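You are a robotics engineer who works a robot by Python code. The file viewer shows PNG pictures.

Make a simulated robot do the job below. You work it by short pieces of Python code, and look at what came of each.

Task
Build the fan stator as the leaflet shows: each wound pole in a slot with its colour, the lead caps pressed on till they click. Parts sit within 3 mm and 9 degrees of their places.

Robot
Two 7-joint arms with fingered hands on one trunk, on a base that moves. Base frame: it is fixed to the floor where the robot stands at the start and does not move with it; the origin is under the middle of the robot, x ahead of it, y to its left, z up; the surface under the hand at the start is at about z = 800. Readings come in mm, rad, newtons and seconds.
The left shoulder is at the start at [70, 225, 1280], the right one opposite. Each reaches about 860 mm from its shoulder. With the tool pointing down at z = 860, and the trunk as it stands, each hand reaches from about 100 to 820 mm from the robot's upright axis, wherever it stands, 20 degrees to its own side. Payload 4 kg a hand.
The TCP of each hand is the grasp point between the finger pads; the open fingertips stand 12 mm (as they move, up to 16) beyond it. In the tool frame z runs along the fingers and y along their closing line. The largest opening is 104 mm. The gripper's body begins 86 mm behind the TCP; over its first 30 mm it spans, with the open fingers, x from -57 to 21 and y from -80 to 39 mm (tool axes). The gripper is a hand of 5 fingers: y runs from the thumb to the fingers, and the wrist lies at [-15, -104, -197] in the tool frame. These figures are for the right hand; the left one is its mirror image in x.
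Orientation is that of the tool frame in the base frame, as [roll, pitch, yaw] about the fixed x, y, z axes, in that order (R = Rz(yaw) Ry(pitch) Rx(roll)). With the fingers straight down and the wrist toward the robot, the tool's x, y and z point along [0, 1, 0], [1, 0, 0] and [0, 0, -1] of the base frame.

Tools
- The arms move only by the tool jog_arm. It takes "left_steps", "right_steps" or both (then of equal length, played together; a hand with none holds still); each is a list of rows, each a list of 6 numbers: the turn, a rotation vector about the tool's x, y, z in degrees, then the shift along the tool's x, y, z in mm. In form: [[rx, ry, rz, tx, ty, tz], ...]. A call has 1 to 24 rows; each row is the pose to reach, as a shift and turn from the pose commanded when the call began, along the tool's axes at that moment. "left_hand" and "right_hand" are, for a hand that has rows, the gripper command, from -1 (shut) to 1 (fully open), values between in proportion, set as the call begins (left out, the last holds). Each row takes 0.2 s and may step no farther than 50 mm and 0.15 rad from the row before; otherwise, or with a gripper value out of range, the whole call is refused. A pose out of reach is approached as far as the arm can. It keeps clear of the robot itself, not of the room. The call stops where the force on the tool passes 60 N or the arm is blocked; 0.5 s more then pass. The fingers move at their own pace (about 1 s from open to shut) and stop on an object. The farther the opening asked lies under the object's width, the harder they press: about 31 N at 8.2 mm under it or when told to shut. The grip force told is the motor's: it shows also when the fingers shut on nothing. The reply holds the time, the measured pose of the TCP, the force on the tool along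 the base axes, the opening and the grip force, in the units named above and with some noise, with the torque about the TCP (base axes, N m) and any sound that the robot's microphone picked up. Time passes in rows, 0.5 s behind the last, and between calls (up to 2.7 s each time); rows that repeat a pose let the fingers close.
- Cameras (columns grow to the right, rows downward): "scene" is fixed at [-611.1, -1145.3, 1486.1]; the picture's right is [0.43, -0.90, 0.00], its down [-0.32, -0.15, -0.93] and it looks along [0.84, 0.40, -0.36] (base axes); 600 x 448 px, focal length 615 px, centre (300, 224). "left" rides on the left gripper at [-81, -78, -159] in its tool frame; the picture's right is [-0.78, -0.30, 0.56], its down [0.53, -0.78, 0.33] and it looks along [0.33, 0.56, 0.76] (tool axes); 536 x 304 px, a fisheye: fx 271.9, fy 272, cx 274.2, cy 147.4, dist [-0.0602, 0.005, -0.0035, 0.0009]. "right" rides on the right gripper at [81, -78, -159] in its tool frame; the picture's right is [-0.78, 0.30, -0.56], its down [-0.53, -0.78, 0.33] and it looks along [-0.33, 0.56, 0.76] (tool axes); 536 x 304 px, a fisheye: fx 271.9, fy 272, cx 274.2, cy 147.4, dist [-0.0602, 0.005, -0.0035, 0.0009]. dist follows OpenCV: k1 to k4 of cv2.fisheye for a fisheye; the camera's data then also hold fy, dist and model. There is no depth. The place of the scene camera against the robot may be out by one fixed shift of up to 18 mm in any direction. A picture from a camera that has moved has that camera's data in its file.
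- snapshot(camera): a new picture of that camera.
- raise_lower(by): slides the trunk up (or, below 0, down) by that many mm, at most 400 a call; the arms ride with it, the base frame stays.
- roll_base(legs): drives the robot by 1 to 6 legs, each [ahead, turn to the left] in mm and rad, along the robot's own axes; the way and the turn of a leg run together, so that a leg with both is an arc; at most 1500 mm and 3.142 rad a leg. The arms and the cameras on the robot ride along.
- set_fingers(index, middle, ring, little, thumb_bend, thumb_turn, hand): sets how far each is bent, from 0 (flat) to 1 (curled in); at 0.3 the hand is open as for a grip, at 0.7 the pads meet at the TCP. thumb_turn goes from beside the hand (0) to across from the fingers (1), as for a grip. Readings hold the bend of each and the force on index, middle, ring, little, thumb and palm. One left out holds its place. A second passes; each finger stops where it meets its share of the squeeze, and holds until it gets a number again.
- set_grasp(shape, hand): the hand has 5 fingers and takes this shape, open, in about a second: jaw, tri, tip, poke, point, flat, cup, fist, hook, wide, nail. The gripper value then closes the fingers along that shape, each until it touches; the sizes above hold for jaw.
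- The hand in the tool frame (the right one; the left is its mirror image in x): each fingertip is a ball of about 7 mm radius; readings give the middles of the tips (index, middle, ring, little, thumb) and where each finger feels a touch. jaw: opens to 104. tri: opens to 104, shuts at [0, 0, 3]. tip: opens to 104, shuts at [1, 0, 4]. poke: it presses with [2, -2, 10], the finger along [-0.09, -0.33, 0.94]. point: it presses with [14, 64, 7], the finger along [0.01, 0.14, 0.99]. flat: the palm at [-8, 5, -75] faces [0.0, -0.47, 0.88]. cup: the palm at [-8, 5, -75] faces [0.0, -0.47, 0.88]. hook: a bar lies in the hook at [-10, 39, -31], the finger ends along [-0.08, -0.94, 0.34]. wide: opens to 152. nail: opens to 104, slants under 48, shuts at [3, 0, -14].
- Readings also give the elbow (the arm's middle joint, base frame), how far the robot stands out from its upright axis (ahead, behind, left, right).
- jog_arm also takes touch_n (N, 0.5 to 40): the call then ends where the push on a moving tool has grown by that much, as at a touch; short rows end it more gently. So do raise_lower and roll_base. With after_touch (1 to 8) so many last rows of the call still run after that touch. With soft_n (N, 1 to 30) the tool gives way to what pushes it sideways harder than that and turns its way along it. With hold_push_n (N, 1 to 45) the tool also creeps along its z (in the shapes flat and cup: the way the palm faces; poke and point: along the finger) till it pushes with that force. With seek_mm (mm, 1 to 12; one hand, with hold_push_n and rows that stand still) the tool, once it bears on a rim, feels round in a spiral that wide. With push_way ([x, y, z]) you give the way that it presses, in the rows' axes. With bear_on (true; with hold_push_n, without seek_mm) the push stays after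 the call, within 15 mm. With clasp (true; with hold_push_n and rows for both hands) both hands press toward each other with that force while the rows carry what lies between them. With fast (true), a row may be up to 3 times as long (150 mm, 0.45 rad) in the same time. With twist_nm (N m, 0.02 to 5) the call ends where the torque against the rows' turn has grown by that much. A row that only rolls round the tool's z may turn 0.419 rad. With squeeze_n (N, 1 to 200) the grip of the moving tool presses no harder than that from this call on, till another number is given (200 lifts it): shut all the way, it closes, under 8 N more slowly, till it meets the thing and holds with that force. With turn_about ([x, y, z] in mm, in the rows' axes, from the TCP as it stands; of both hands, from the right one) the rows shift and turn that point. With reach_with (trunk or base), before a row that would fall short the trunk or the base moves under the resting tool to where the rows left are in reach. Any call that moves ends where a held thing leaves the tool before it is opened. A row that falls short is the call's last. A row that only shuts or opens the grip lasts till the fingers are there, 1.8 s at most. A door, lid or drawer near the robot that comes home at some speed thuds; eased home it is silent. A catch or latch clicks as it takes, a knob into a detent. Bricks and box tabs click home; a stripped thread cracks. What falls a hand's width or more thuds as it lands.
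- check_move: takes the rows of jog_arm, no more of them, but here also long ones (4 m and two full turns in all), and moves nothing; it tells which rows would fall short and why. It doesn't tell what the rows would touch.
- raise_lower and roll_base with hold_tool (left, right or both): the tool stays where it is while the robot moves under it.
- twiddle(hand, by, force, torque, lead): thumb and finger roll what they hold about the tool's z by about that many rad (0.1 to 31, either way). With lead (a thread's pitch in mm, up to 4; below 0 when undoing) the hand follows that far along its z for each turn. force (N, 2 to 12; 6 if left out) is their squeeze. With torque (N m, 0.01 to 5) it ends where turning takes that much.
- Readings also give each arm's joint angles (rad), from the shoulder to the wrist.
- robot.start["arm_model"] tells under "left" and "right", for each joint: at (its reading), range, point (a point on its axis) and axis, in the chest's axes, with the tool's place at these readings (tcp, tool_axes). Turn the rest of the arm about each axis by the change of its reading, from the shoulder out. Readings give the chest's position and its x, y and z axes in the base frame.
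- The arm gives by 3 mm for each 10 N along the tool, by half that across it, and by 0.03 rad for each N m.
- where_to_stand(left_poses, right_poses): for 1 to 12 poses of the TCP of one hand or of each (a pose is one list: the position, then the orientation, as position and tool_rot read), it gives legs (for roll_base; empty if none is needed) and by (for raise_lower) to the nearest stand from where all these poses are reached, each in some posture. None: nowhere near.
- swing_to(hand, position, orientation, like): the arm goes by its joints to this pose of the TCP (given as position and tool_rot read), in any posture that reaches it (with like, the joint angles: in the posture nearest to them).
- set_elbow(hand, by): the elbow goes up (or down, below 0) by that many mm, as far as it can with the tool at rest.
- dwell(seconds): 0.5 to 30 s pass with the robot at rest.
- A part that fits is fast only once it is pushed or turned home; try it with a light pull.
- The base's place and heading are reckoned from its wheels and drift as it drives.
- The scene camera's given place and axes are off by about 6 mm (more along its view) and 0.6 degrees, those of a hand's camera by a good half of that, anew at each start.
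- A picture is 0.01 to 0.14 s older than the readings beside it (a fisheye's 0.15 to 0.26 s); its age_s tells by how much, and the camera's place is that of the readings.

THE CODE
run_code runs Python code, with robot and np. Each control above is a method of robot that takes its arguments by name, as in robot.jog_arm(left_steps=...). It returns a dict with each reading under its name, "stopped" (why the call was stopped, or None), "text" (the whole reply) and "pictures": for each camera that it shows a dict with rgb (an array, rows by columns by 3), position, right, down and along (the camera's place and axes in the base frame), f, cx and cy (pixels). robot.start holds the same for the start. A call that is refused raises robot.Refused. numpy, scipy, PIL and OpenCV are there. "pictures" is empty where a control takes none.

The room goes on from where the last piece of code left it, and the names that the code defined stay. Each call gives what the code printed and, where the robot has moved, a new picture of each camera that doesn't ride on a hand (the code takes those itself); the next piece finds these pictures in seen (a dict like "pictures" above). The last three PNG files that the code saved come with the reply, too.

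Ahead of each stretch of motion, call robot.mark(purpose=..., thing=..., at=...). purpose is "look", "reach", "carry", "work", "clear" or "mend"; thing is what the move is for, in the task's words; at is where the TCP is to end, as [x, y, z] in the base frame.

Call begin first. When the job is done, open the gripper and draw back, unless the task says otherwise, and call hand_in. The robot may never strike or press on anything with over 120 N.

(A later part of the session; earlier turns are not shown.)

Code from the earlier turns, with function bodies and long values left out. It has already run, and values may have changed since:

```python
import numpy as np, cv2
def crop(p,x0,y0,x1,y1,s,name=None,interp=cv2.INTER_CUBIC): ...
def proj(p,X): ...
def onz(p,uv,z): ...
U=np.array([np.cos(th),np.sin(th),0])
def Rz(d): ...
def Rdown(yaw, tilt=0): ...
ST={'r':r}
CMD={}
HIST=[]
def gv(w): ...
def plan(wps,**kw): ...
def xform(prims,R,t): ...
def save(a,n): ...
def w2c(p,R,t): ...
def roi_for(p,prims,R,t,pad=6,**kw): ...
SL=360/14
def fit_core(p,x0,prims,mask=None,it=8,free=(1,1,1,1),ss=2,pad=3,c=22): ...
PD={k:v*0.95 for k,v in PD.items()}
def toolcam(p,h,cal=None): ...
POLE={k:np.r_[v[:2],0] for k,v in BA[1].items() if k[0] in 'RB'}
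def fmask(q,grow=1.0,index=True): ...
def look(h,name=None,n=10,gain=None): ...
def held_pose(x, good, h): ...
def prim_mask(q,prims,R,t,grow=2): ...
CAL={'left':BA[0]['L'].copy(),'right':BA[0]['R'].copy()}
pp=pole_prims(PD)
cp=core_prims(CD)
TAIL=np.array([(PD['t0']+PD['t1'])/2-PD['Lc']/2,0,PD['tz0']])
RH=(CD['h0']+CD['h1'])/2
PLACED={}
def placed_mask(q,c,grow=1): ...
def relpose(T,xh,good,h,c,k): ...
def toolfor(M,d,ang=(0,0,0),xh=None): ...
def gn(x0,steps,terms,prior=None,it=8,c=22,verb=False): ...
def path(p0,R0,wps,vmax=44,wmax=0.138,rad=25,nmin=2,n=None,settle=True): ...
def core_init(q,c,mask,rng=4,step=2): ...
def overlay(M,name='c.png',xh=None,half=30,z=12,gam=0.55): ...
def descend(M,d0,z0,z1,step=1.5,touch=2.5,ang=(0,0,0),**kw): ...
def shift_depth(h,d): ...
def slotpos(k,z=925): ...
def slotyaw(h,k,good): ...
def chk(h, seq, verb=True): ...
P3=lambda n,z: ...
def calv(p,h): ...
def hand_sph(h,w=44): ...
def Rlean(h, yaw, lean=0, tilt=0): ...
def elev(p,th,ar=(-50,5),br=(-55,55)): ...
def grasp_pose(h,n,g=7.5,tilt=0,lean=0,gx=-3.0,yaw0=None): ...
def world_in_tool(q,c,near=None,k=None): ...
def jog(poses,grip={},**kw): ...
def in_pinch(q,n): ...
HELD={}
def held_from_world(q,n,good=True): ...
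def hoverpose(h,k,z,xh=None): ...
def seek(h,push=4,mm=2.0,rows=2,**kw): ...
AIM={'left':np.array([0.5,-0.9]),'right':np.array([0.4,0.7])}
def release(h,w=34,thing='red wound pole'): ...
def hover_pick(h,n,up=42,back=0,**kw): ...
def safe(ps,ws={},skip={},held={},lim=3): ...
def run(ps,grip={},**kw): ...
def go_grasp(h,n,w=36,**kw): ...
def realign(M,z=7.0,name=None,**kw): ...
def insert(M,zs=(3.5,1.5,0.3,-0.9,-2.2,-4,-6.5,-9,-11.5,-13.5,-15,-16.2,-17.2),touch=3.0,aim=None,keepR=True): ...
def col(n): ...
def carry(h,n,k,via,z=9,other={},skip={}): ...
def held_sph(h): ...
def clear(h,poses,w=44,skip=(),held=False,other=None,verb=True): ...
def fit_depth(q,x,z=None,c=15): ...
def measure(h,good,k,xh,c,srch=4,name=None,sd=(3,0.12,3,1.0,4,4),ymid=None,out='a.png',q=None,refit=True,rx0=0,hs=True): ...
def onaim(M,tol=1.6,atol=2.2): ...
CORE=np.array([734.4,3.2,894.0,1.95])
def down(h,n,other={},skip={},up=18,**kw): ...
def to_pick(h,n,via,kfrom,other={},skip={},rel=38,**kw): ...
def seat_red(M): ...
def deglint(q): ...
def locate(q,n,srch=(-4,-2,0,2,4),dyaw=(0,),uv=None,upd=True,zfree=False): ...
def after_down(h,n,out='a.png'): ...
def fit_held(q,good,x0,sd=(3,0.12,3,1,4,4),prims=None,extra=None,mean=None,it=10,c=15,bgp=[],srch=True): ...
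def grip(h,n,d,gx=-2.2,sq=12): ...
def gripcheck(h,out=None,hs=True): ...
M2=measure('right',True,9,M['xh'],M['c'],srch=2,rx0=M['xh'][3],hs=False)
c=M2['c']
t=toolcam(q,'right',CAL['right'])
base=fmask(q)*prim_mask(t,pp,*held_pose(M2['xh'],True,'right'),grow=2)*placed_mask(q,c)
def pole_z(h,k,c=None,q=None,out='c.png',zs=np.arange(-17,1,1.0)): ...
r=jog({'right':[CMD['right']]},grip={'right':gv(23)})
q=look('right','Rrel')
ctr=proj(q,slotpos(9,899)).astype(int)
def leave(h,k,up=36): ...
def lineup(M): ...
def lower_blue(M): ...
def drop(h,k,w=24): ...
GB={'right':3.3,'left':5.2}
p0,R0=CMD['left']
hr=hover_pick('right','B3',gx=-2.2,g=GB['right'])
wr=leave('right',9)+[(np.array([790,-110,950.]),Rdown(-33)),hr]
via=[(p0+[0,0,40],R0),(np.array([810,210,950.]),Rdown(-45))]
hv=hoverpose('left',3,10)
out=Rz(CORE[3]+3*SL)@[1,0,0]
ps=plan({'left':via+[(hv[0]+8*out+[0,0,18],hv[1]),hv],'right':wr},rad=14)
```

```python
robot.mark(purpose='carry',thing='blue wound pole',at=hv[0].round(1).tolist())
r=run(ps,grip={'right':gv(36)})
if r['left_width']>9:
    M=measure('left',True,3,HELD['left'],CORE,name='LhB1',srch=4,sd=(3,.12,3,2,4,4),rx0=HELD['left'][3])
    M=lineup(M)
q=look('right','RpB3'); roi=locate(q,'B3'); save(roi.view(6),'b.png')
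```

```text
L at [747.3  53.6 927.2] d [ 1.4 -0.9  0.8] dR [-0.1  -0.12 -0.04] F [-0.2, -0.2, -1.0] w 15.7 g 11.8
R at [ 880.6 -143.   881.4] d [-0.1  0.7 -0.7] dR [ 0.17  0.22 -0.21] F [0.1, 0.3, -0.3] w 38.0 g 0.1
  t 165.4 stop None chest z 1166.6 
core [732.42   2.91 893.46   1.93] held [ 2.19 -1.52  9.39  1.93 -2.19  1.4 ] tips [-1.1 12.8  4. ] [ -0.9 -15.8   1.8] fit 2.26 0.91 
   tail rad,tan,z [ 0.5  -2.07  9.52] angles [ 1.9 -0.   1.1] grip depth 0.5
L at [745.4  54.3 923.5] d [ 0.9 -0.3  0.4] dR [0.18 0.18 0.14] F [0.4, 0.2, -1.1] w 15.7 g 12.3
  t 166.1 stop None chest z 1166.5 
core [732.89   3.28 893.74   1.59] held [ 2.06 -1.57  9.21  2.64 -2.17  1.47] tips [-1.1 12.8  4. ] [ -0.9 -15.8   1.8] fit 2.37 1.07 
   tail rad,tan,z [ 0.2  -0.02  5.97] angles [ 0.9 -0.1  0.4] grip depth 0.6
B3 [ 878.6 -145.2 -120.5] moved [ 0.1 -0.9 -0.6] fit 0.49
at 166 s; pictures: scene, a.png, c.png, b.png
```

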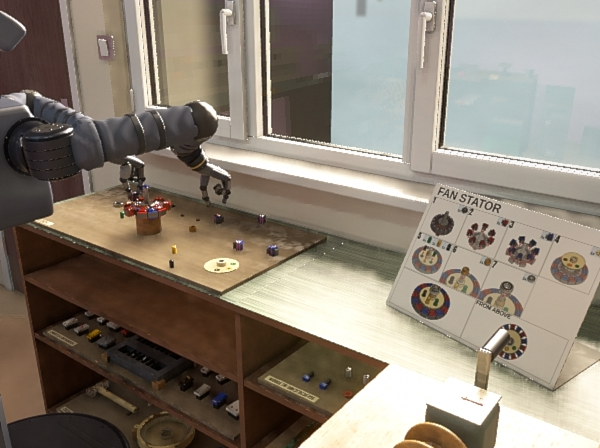

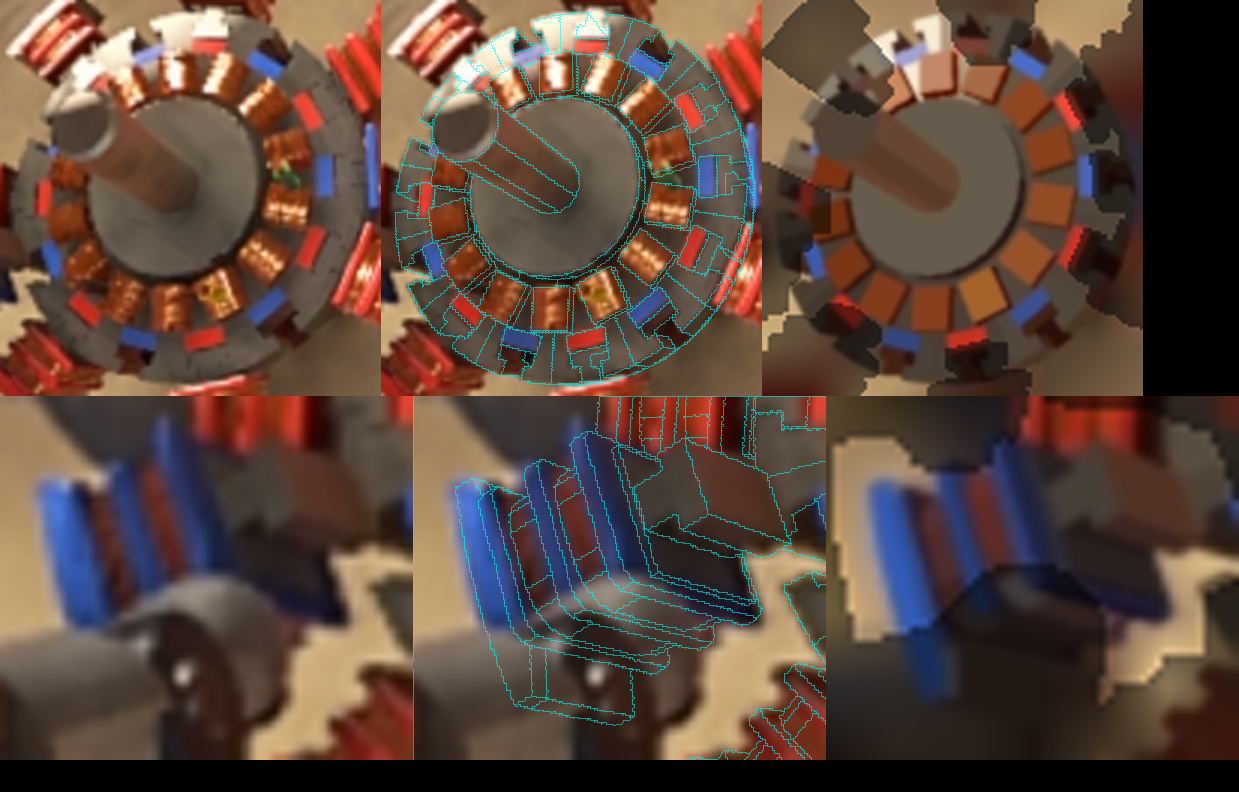

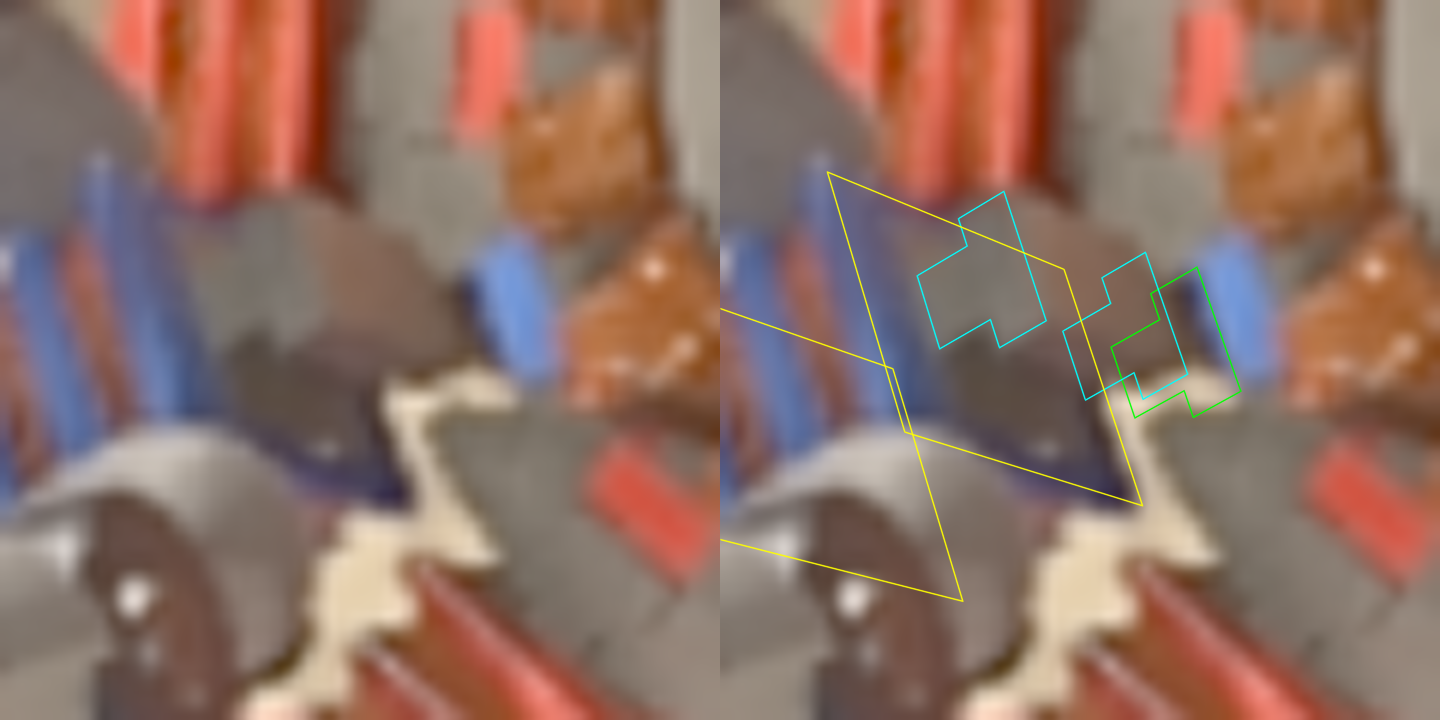

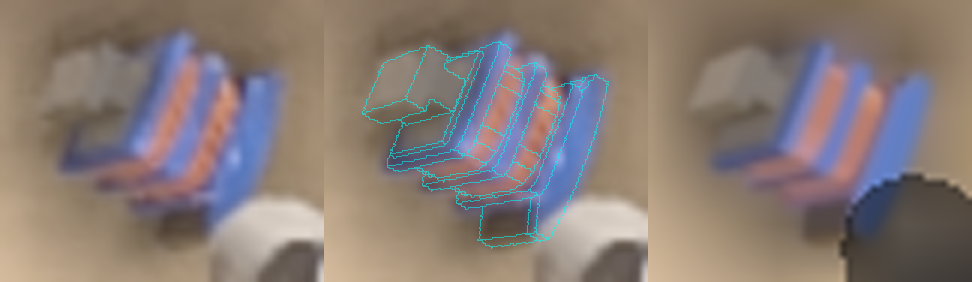

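```python
M=lower_blue(M)
```

```text
L at [745.7  54.5 914.4] d [ 0.3 -0.4  5.7] dR [0.08 0.1  0.08] F [0.5, -0.3, -0.7] w 13.4 g 11.9
  t 168.2 stop stopped in row 8 (left hand): the force on the tool changed by as much as was asked; the commanded pose now li chest z 1166.4 
  tail z about -2.8 torque [-0.04, -0.02, -0.02] tips [-0.3, 13.0, 4.3] [-1.1, -16.0, 3.3]
core [734.45   2.02 894.3    1.58] held [ 2.07 -1.5   8.66  2.33 -1.29 -0.07] tips [-0.3 13.   4.3] [ -1.1 -16.    3.3] fit 2.68 0.83 
   tail rad,tan,z [ 1.43  0.26 -3.19] angles [ 0.6 -1.1  2. ] grip depth 2.1
  fingers [10.7, 0.1, 0.0, 0.1, 10.7, 0.0] [[-0.3, 9.6, 4.1], None, None, None, [-0.4, -10.3, 2.7]]
at 168 s; pictures: scene, a.png, c.png
```

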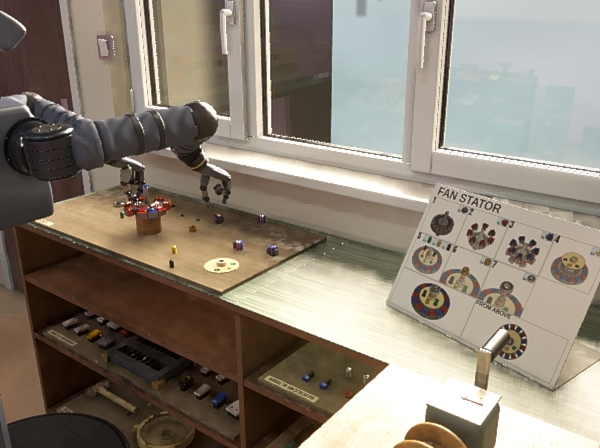

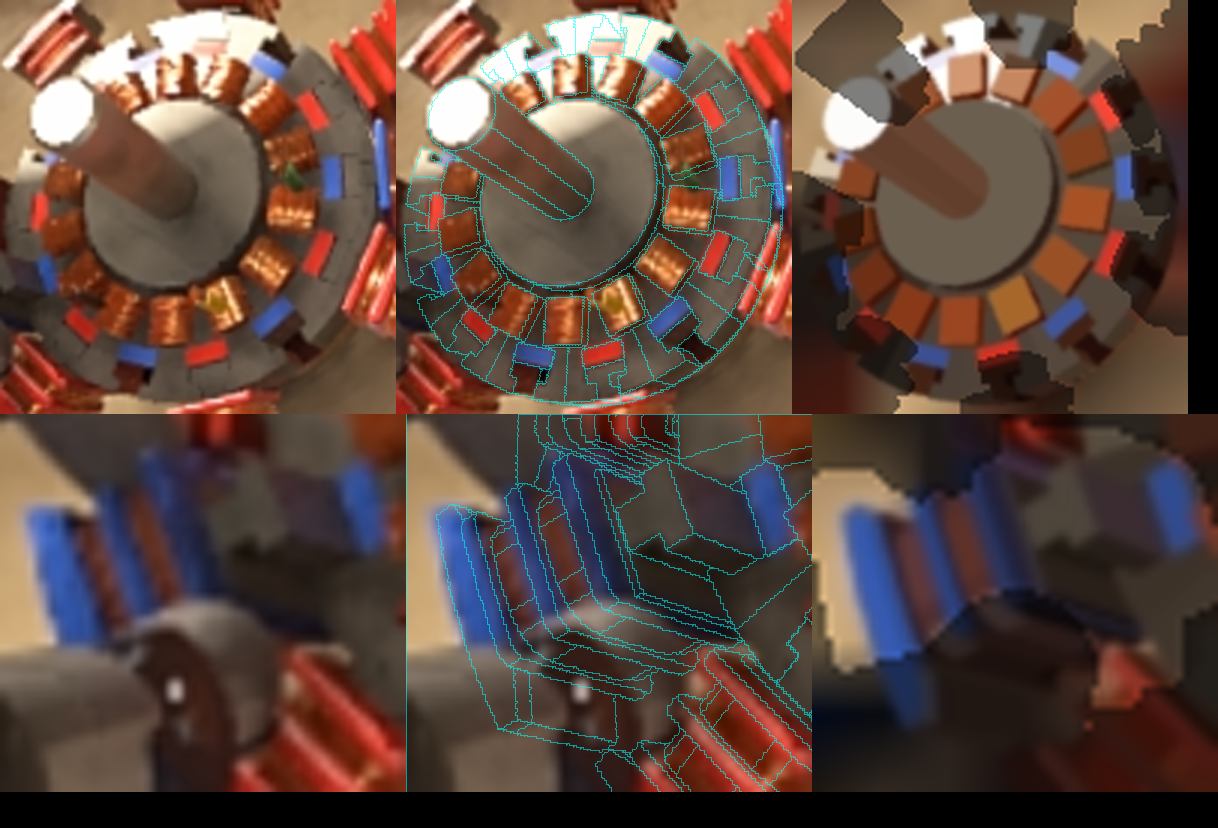

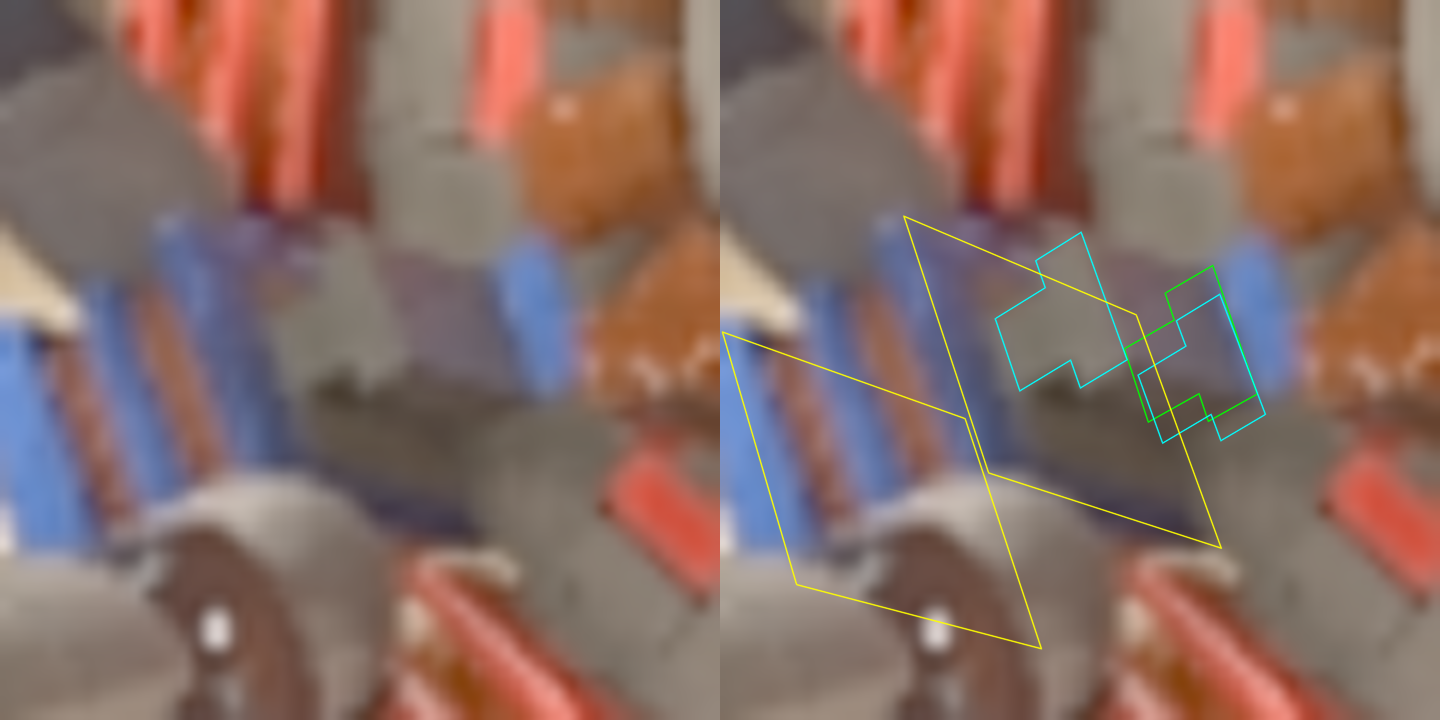

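```python
r,z=insert(M,zs=(-4.3,-5.5,-6.7,-7.9,-9),touch=3.0,aim=M['d'][:2]*.6+AIM['left']*.4)
M=measure('left',True,3,M['xh'],M['c'],srch=2,rx0=M['xh'][3],hs=False); overlay(M); print(r['left_finger forces'],r.get('left_touch'))
```

```text
L at [745.4  54.1 911.4] d [-0.6 -0.1  3. ] dR [-0.01  0.05 -0.03] F [0.5, -0.7, 1.3] w 13.2 g 11.3
  t 169.8 stop stopped in row 5 (left hand): the force on the tool changed by as much as was asked; the commanded pose now li chest z 1166.4 
  tail z about -6.0 torque [0.01, -0.02, 0.01] tips [-0.3, 13.0, 4.3] [-1.1, -15.4, 2.3]
core [733.72   2.56 894.17   1.71] held [ 2.35 -1.2   8.79  1.95 -0.51  0.17] tips [-0.3 13.   4.3] [ -1.1 -15.4   2.3] fit 2.76 0.81 
   tail rad,tan,z [ 1.14 -0.79 -6.29] angles [ 0.3 -1.8  1.6] grip depth 1.4
[10.9, 0.0, 0.1, 0.0, 12.1, 0.1] [[-0.4, 8.8, 3.3], None, None, None, [-0.4, -10.7, 4.1]]
at 170 s; pictures: scene, a.png, c.png
```

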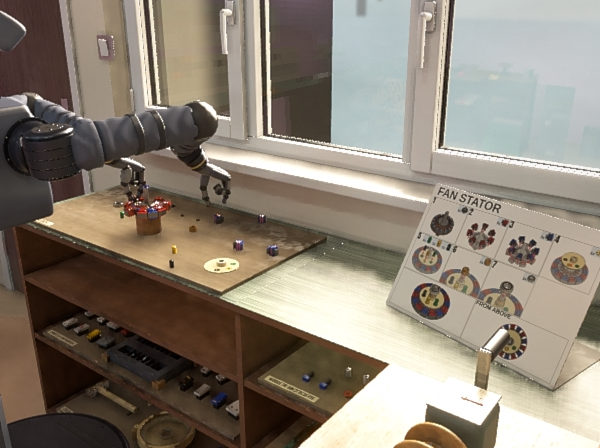

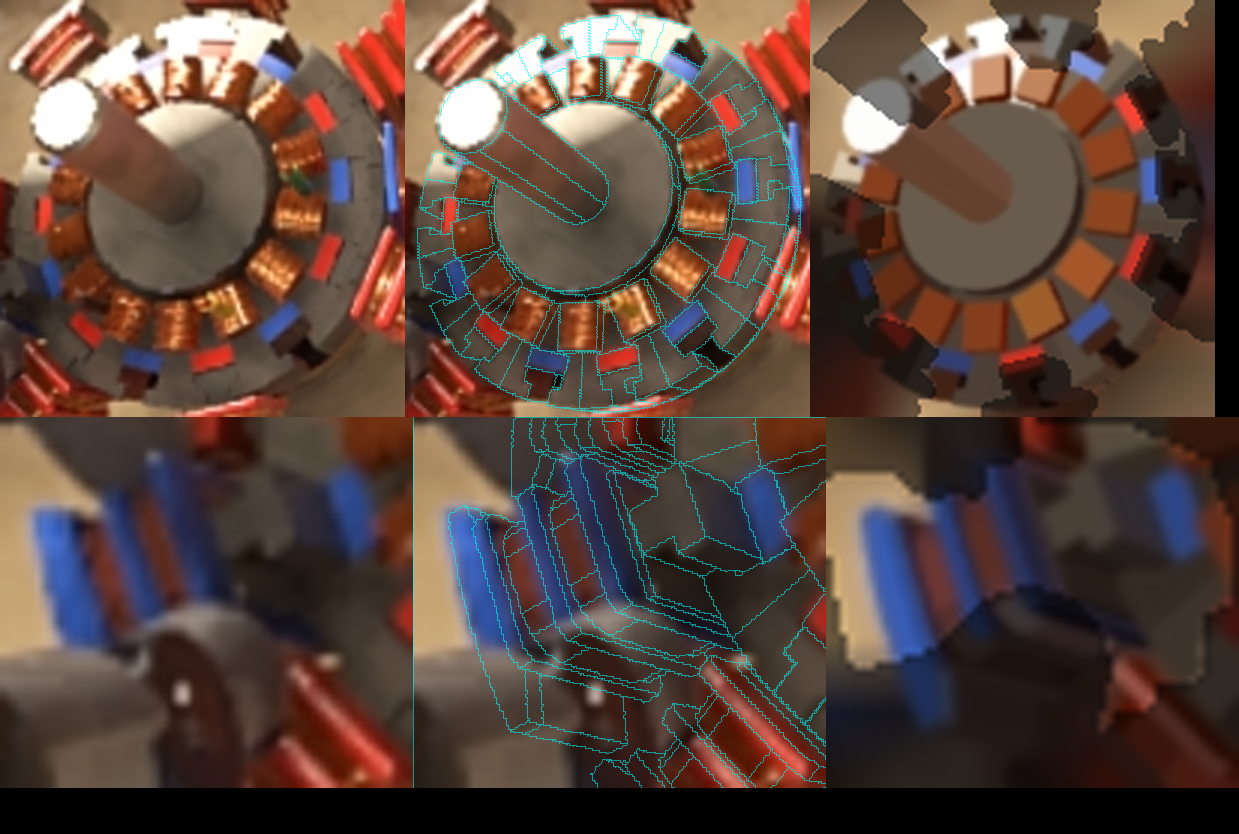

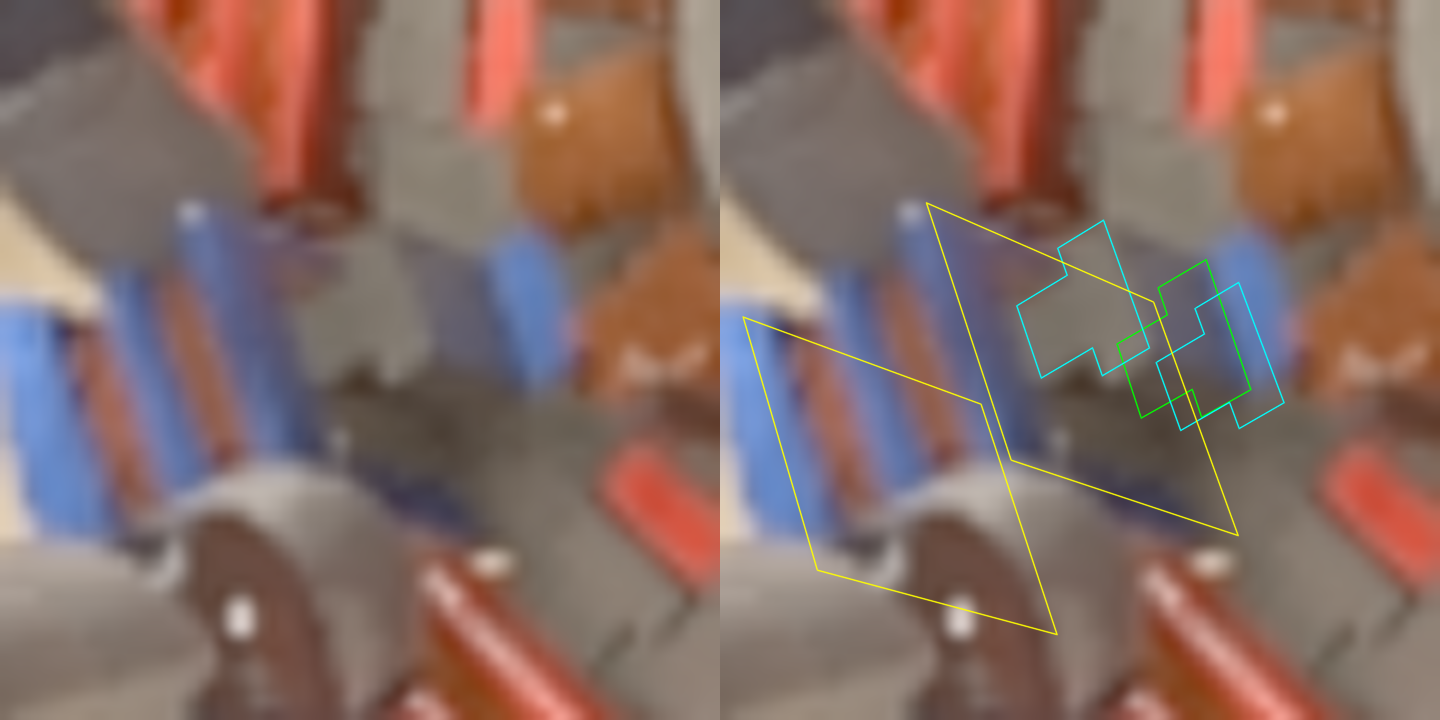

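```python
q=drop('left',3)
print(POLE['B2'])
for lean in (-20,-25,-30,-35,-40):
  for tilt in (0,):
    g=grasp_pose('left','B2',g=5.5,lean=lean,tilt=tilt,gx=-2.2); hv=hover_pick('left','B2',up=36,back=18,g=5.5,lean=lean,tilt=tilt,gx=-2.2)
    w=leave('left',3)+[(np.array([830,150,950.]),Rlean('left',35,lean*.4)),(np.array([940,250,905.]),Rlean('left',85,lean)),hv,g]
    ps=plan({'left':w},rad=14); print(lean,tilt); safe(ps,skip={'left':(2,3,4,'B2')})
```

```text
L at [745.5  54.1 911.4] d [ 0.  -0.1  0.1] dR [0.   0.02 0.  ] F [0.31, 0.17, 0.86] w 24.3 g 0.0
  t 171.2 stop None chest z 1166.5 
[1035.5  263.5  187. ]
-20 0
18 rows; every row is in reach
left clearance {'wall': (1.7, 17, 22), 'sill': (13.4, 17, 22), 'table': (13.4, 17, 0)}
-25 0
19 rows; every row is in reach
left clearance {'table': (13.3, 18, 0), 'sill': (14.2, 18, 22)}
-30 0
19 rows; every row is in reach
left clearance {'table': (13.3, 18, 0), 'sill': (16.0, 18, 22)}
-35 0
19 rows; every row is in reach
left clearance {'table': (13.2, 18, 0), 'sill': (21.4, 18, 22)}
-40 0
19 rows; every row is in reach
left clearance {'table': (13.1, 18, 0), 'sill': (29.4, 18, 22)}
at 171 s; pictures: scene, b.png
```

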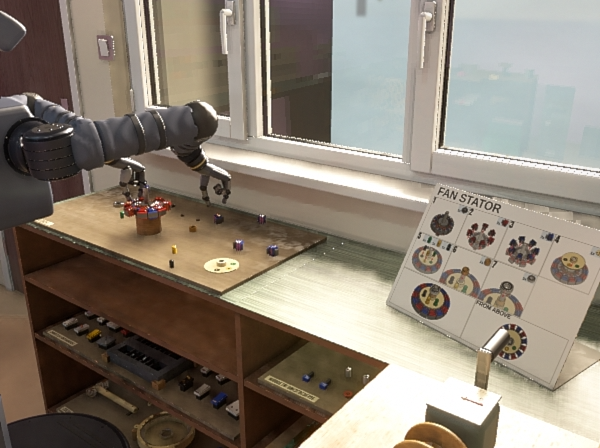

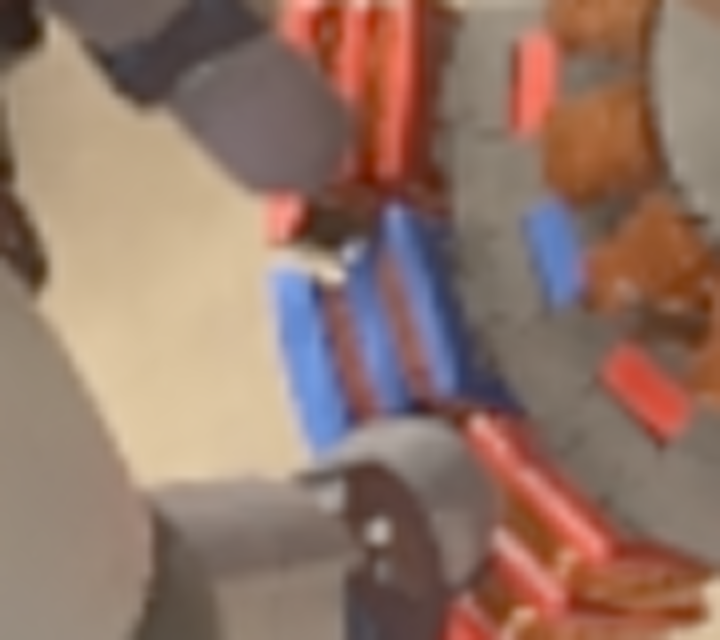

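```python
PLACED[3]=0.
LEAN=-35
hv=hover_pick('left','B2',up=32,back=24,g=5.5,lean=LEAN,gx=-2.2)
w=leave('left',3)+[(np.array([830,150,950.]),Rlean('left',35,LEAN*.4)),(np.array([935,248,905.]),Rlean('left',85,LEAN)),hv]
g=grasp_pose('right','B3',g=GB['right'],gx=-2.2)
ps=plan({'left':w,'right':[(g[0]+[0,0,18],g[1]),g]},rad=14)
if safe(ps,skip={'left':(2,3,4),'right':('B3',)}):
    robot.mark(purpose='reach',thing='blue wound pole',at=hv[0].round(1).tolist())
    r=run(ps,grip={'left':gv(36)})
    q=look('left','LpB2'); roi=locate(q,'B2',dyaw=(-8,0,8)); save(roi.view(6),'a.png'); save(np.clip(cv2.resize(q['rgb'],None,fx=2,fy=2),0,255).astype(np.uint8),'c.png')
    d,roi=after_down('right','B3','b.png')
```

```text
18 rows; every row is in reach
left clearance {}
right clearance {}
L at [1012.   269.7  869.2] d [1.1 0.4 0.2] dR [-0.19 -0.34  0.09] F [-0.2, 0.2, 0.1] w 34.2 g 0.1
R at [ 880.  -143.7  839.3] d [-0.9  0.9 -0.9] dR [0.13 0.27 0.02] F [-1.7, 0.1, 0.0] w 38.0 g 0.0
  t 175.3 stop None chest z 1167.0 
B2 [1035.  259.  189.] moved [-0.5 -4.5  2. ] fit 0.45
B3 [ 878.6 -145.1 -121.4] moved [ 0.   0.1 -0.9] fit 0.62
  pinch at pole x -2.2 y -0.4, 3.4 under its top; yaw off 0.9
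at 175 s; pictures: scene, a.png, c.png, b.png
```

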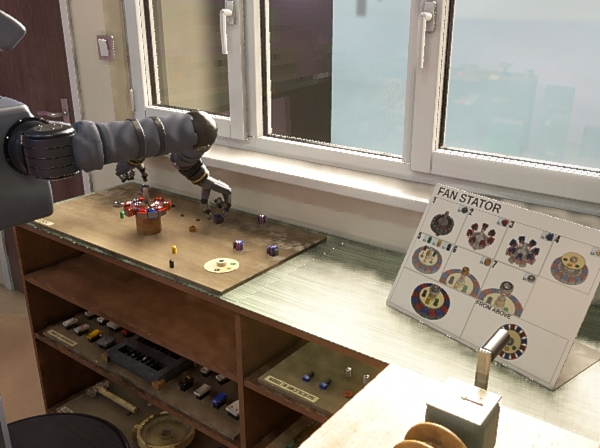

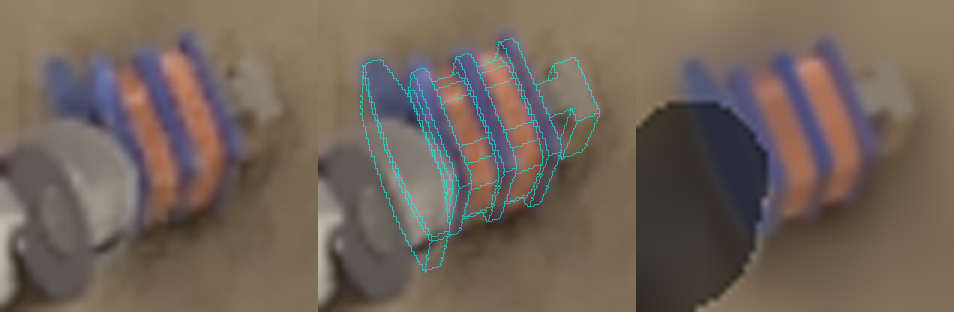

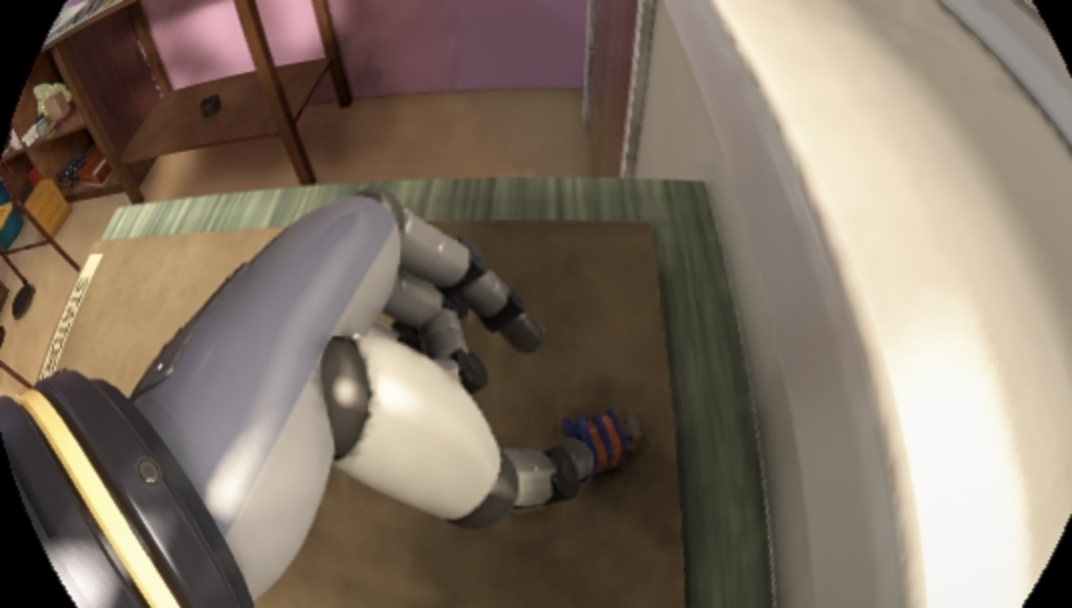

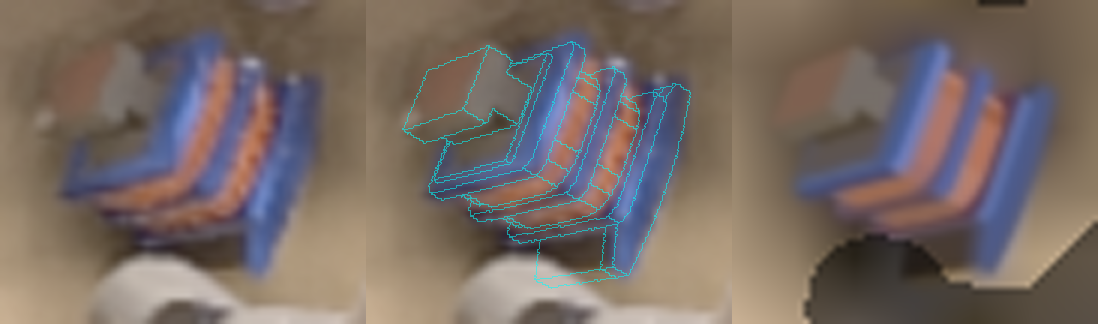

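```python
ok=grip('right','B3',d); dep,_=gripcheck('right','c.png')
if ok and 1.5<dep<6:
    gl=grasp_pose('left','B2',g=6.0,lean=LEAN,gx=-2.2); p0,R0=CMD['right']
    via=[(p0+[-3,3,45],R0),(np.array([780,-115,945.]),Rdown(-55)),(np.array([685,-55,950.]),Rdown(-80))]
    M=carry('right','B3',7,via,z=10,other={'left':[(gl[0]+[0,0,14]-7*U,gl[1]),gl]},skip={'left':('B2',),'right':(6,8)})
    if M:
        M=lineup(M); dl,roi=after_down('left','B2','b.png')
```

```text
R at [ 880.  -144.   839.1] d [-0.6  0.3 -0.9] dR [ 0.06  0.09 -0.  ] F [0.09, 0.16, 0.24] w 15.0 g 12.0
  t 177.2 stop None chest z 1167.0 
  tips [0.8, 10.6, 3.7] [0.5, -17.8, 3.0] held [-1.6 -1.2  8.7 -0.2  0.   0.9]
right held [-1.64 -4.21  7.58  0.09  1.16 -0.31] tips [ 0.8 10.6  3.7] [  0.5 -17.8   3. ] depth 2.7 fit 0.4
11 rows; every row is in reach
right clearance {'core': (4.4, 10, 27), 'lead': (8.2, 10, 25)}
left clearance {'table': (12.7, 10, 0), 'sill': (19.2, 10, 22)}
R at [682.1  -1.7 925.5] d [ 0.8  1.1 -0.4] dR [ 0.01 -0.17 -0.14] F [0.0, 0.3, -0.3] w 15.0 g 12.1
L at [1033.8  258.8  836.9] d [-0.2 -1.6  0.5] dR [ 0.   -0.11  0.11] F [1.0, 0.1, -0.2] w 34.2 g 0.0
  t 179.9 stop None chest z 1169.5 
core [735.28   5.07 895.22   1.97] held [-1.03 -4.23  6.76  0.59  1.23 -1.58] tips [ 0.8 10.6  3.7] [  0.5 -17.8   3. ] fit 2.58 1.28 
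   tail rad,tan,z [-0.01  0.96  9.42] angles [-0.5  0.2  1.1] grip depth 3.5
B2 [1035.2  261.   187.7] moved [ 0.2  2.1 -1.3] fit 0.58
  pinch at pole x -1.4 y 2.2, 6.1 under its top; yaw off 1.4
at 180 s; pictures: scene, a.png, c.png, b.png
```

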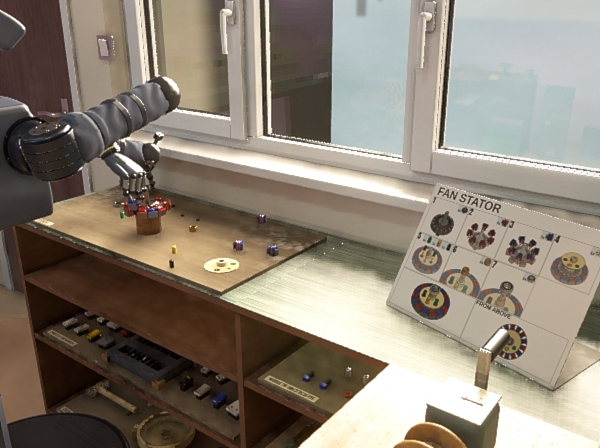

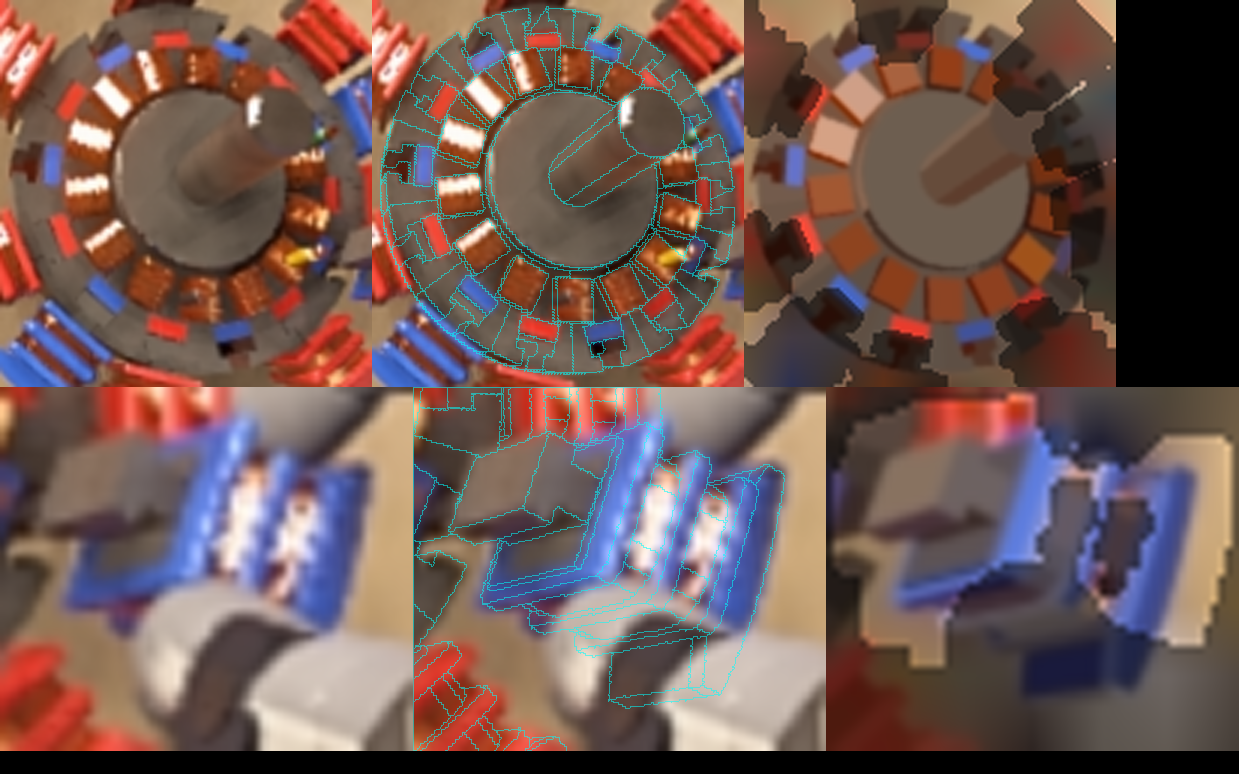

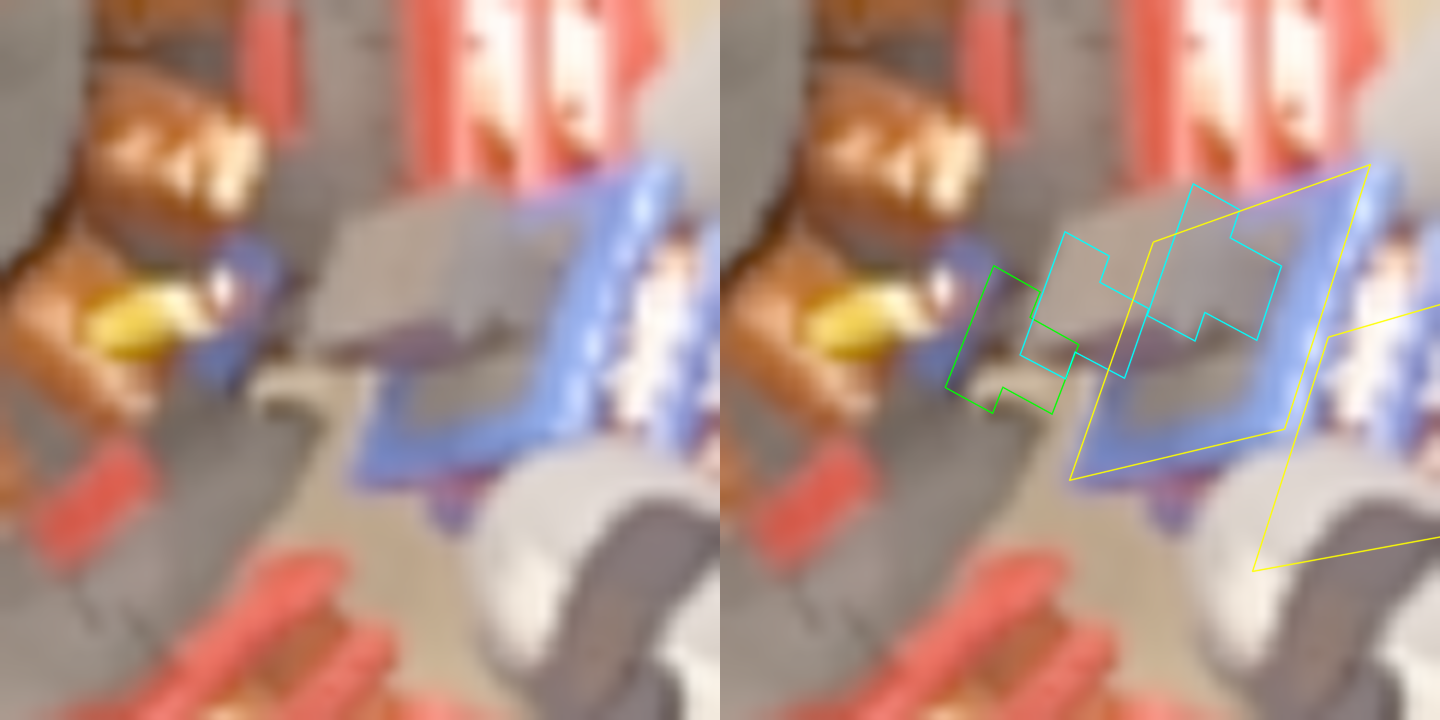

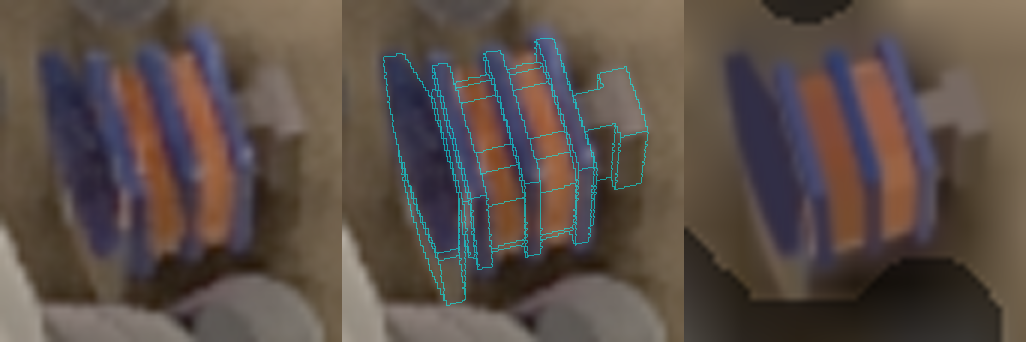

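```python
def put_blue(M):
    h=M['h']; M=lower_blue(M); r=ST['r']; tips=np.array(r[h+'_fingertips'])
    R=M['q']['T'][1]; Rh,th=held_pose(M['xh'],True,h); tp=(Rh.T@((tips[0]+tips[4])/2-th)); dep=PD['H']-tp[2]; zc=dep-8.5
    print('  depth %.1f expect contact at %.1f'%(dep,zc))
    if -1.5>M['d'][2]>max(zc+1.8,-4.5):
        r,z=insert(M,zs=[M['d'][2]-1.1*i for i in range(1,7)],touch=3.0,aim=M['d'][:2]*.6+AIM[h]*.4)
        M=measure(h,True,M['k'],M['xh'],M['c'],srch=2,rx0=M['xh'][3],hs=False); overlay(M); print('  fingers',r[h+'_finger forces'],r.get(h+'_touch'))
    if M['d'][2]<-3.4: drop(h,M['k']); return M,True
    return M,False
M,ok=put_blue(M); print(ok)
```

```text
R at [680.6  -2.4 917.4] d [-0.8 -0.2  9.6] dR [ 0.06 -0.07 -0.05] F [-0.3, -0.2, 1.5] w 12.9 g 12.0
  t 181.8 stop stopped in row 7 (right hand): the force on the tool changed by as much as was asked; the commanded pose now l chest z 1169.4 
  tail z about 1.1 torque [-0.01, -0.02, 0.01] tips [1.6, 13.4, 4.6] [1.4, -15.7, 3.0]
core [735.25   4.61 896.37   1.74] held [-1.4  -1.78  8.87  0.8   0.22 -3.83] tips [ 1.6 13.4  4.6] [  1.4 -15.7   3. ] fit 2.6 1.43 
   tail rad,tan,z [ 1.57  2.48 -2.37] angles [-0.8 -0.8  3.6] grip depth 1.9
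  fingers [11.1, 0.0, 0.0, 0.0, 11.1, 0.1] [[2.6, 9.6, 4.3], None, None, None, [1.4, -11.6, 3.0]]
  depth 1.9 expect contact at -6.6
R at [681.   -1.  916.7] d [-0.1  0.7  6. ] dR [0.05 0.01 0.05] F [-1.6, 1.2, 0.9] w 12.9 g 11.9
  t 182.9 stop stopped in row 3 (right hand): the force on the tool changed by as much as was asked; the commanded pose now l chest z 1169.4 
  tail z about -2.9 torque [-0.02, 0.0, 0.01] tips [1.9, 13.0, 3.7] [1.5, -16.4, 3.3]
core [735.25   4.77 896.45   1.68] held [-1.41 -2.32  8.65  0.94 -1.06 -1.29] tips [ 1.9 13.   3.7] [  1.5 -16.4   3.3] fit 2.66 1.54 
   tail rad,tan,z [ 1.48  1.46 -3.09] angles [-0.9 -2.1  1.1] grip depth 1.8
  fingers [10.8, 0.1, 0.0, 0.0, 11.6, 0.0] [[2.0, 8.2, 4.0], None, None, None, [1.6, -11.4, 3.7]]
False
at 183 s; pictures: scene, a.png, c.png
```

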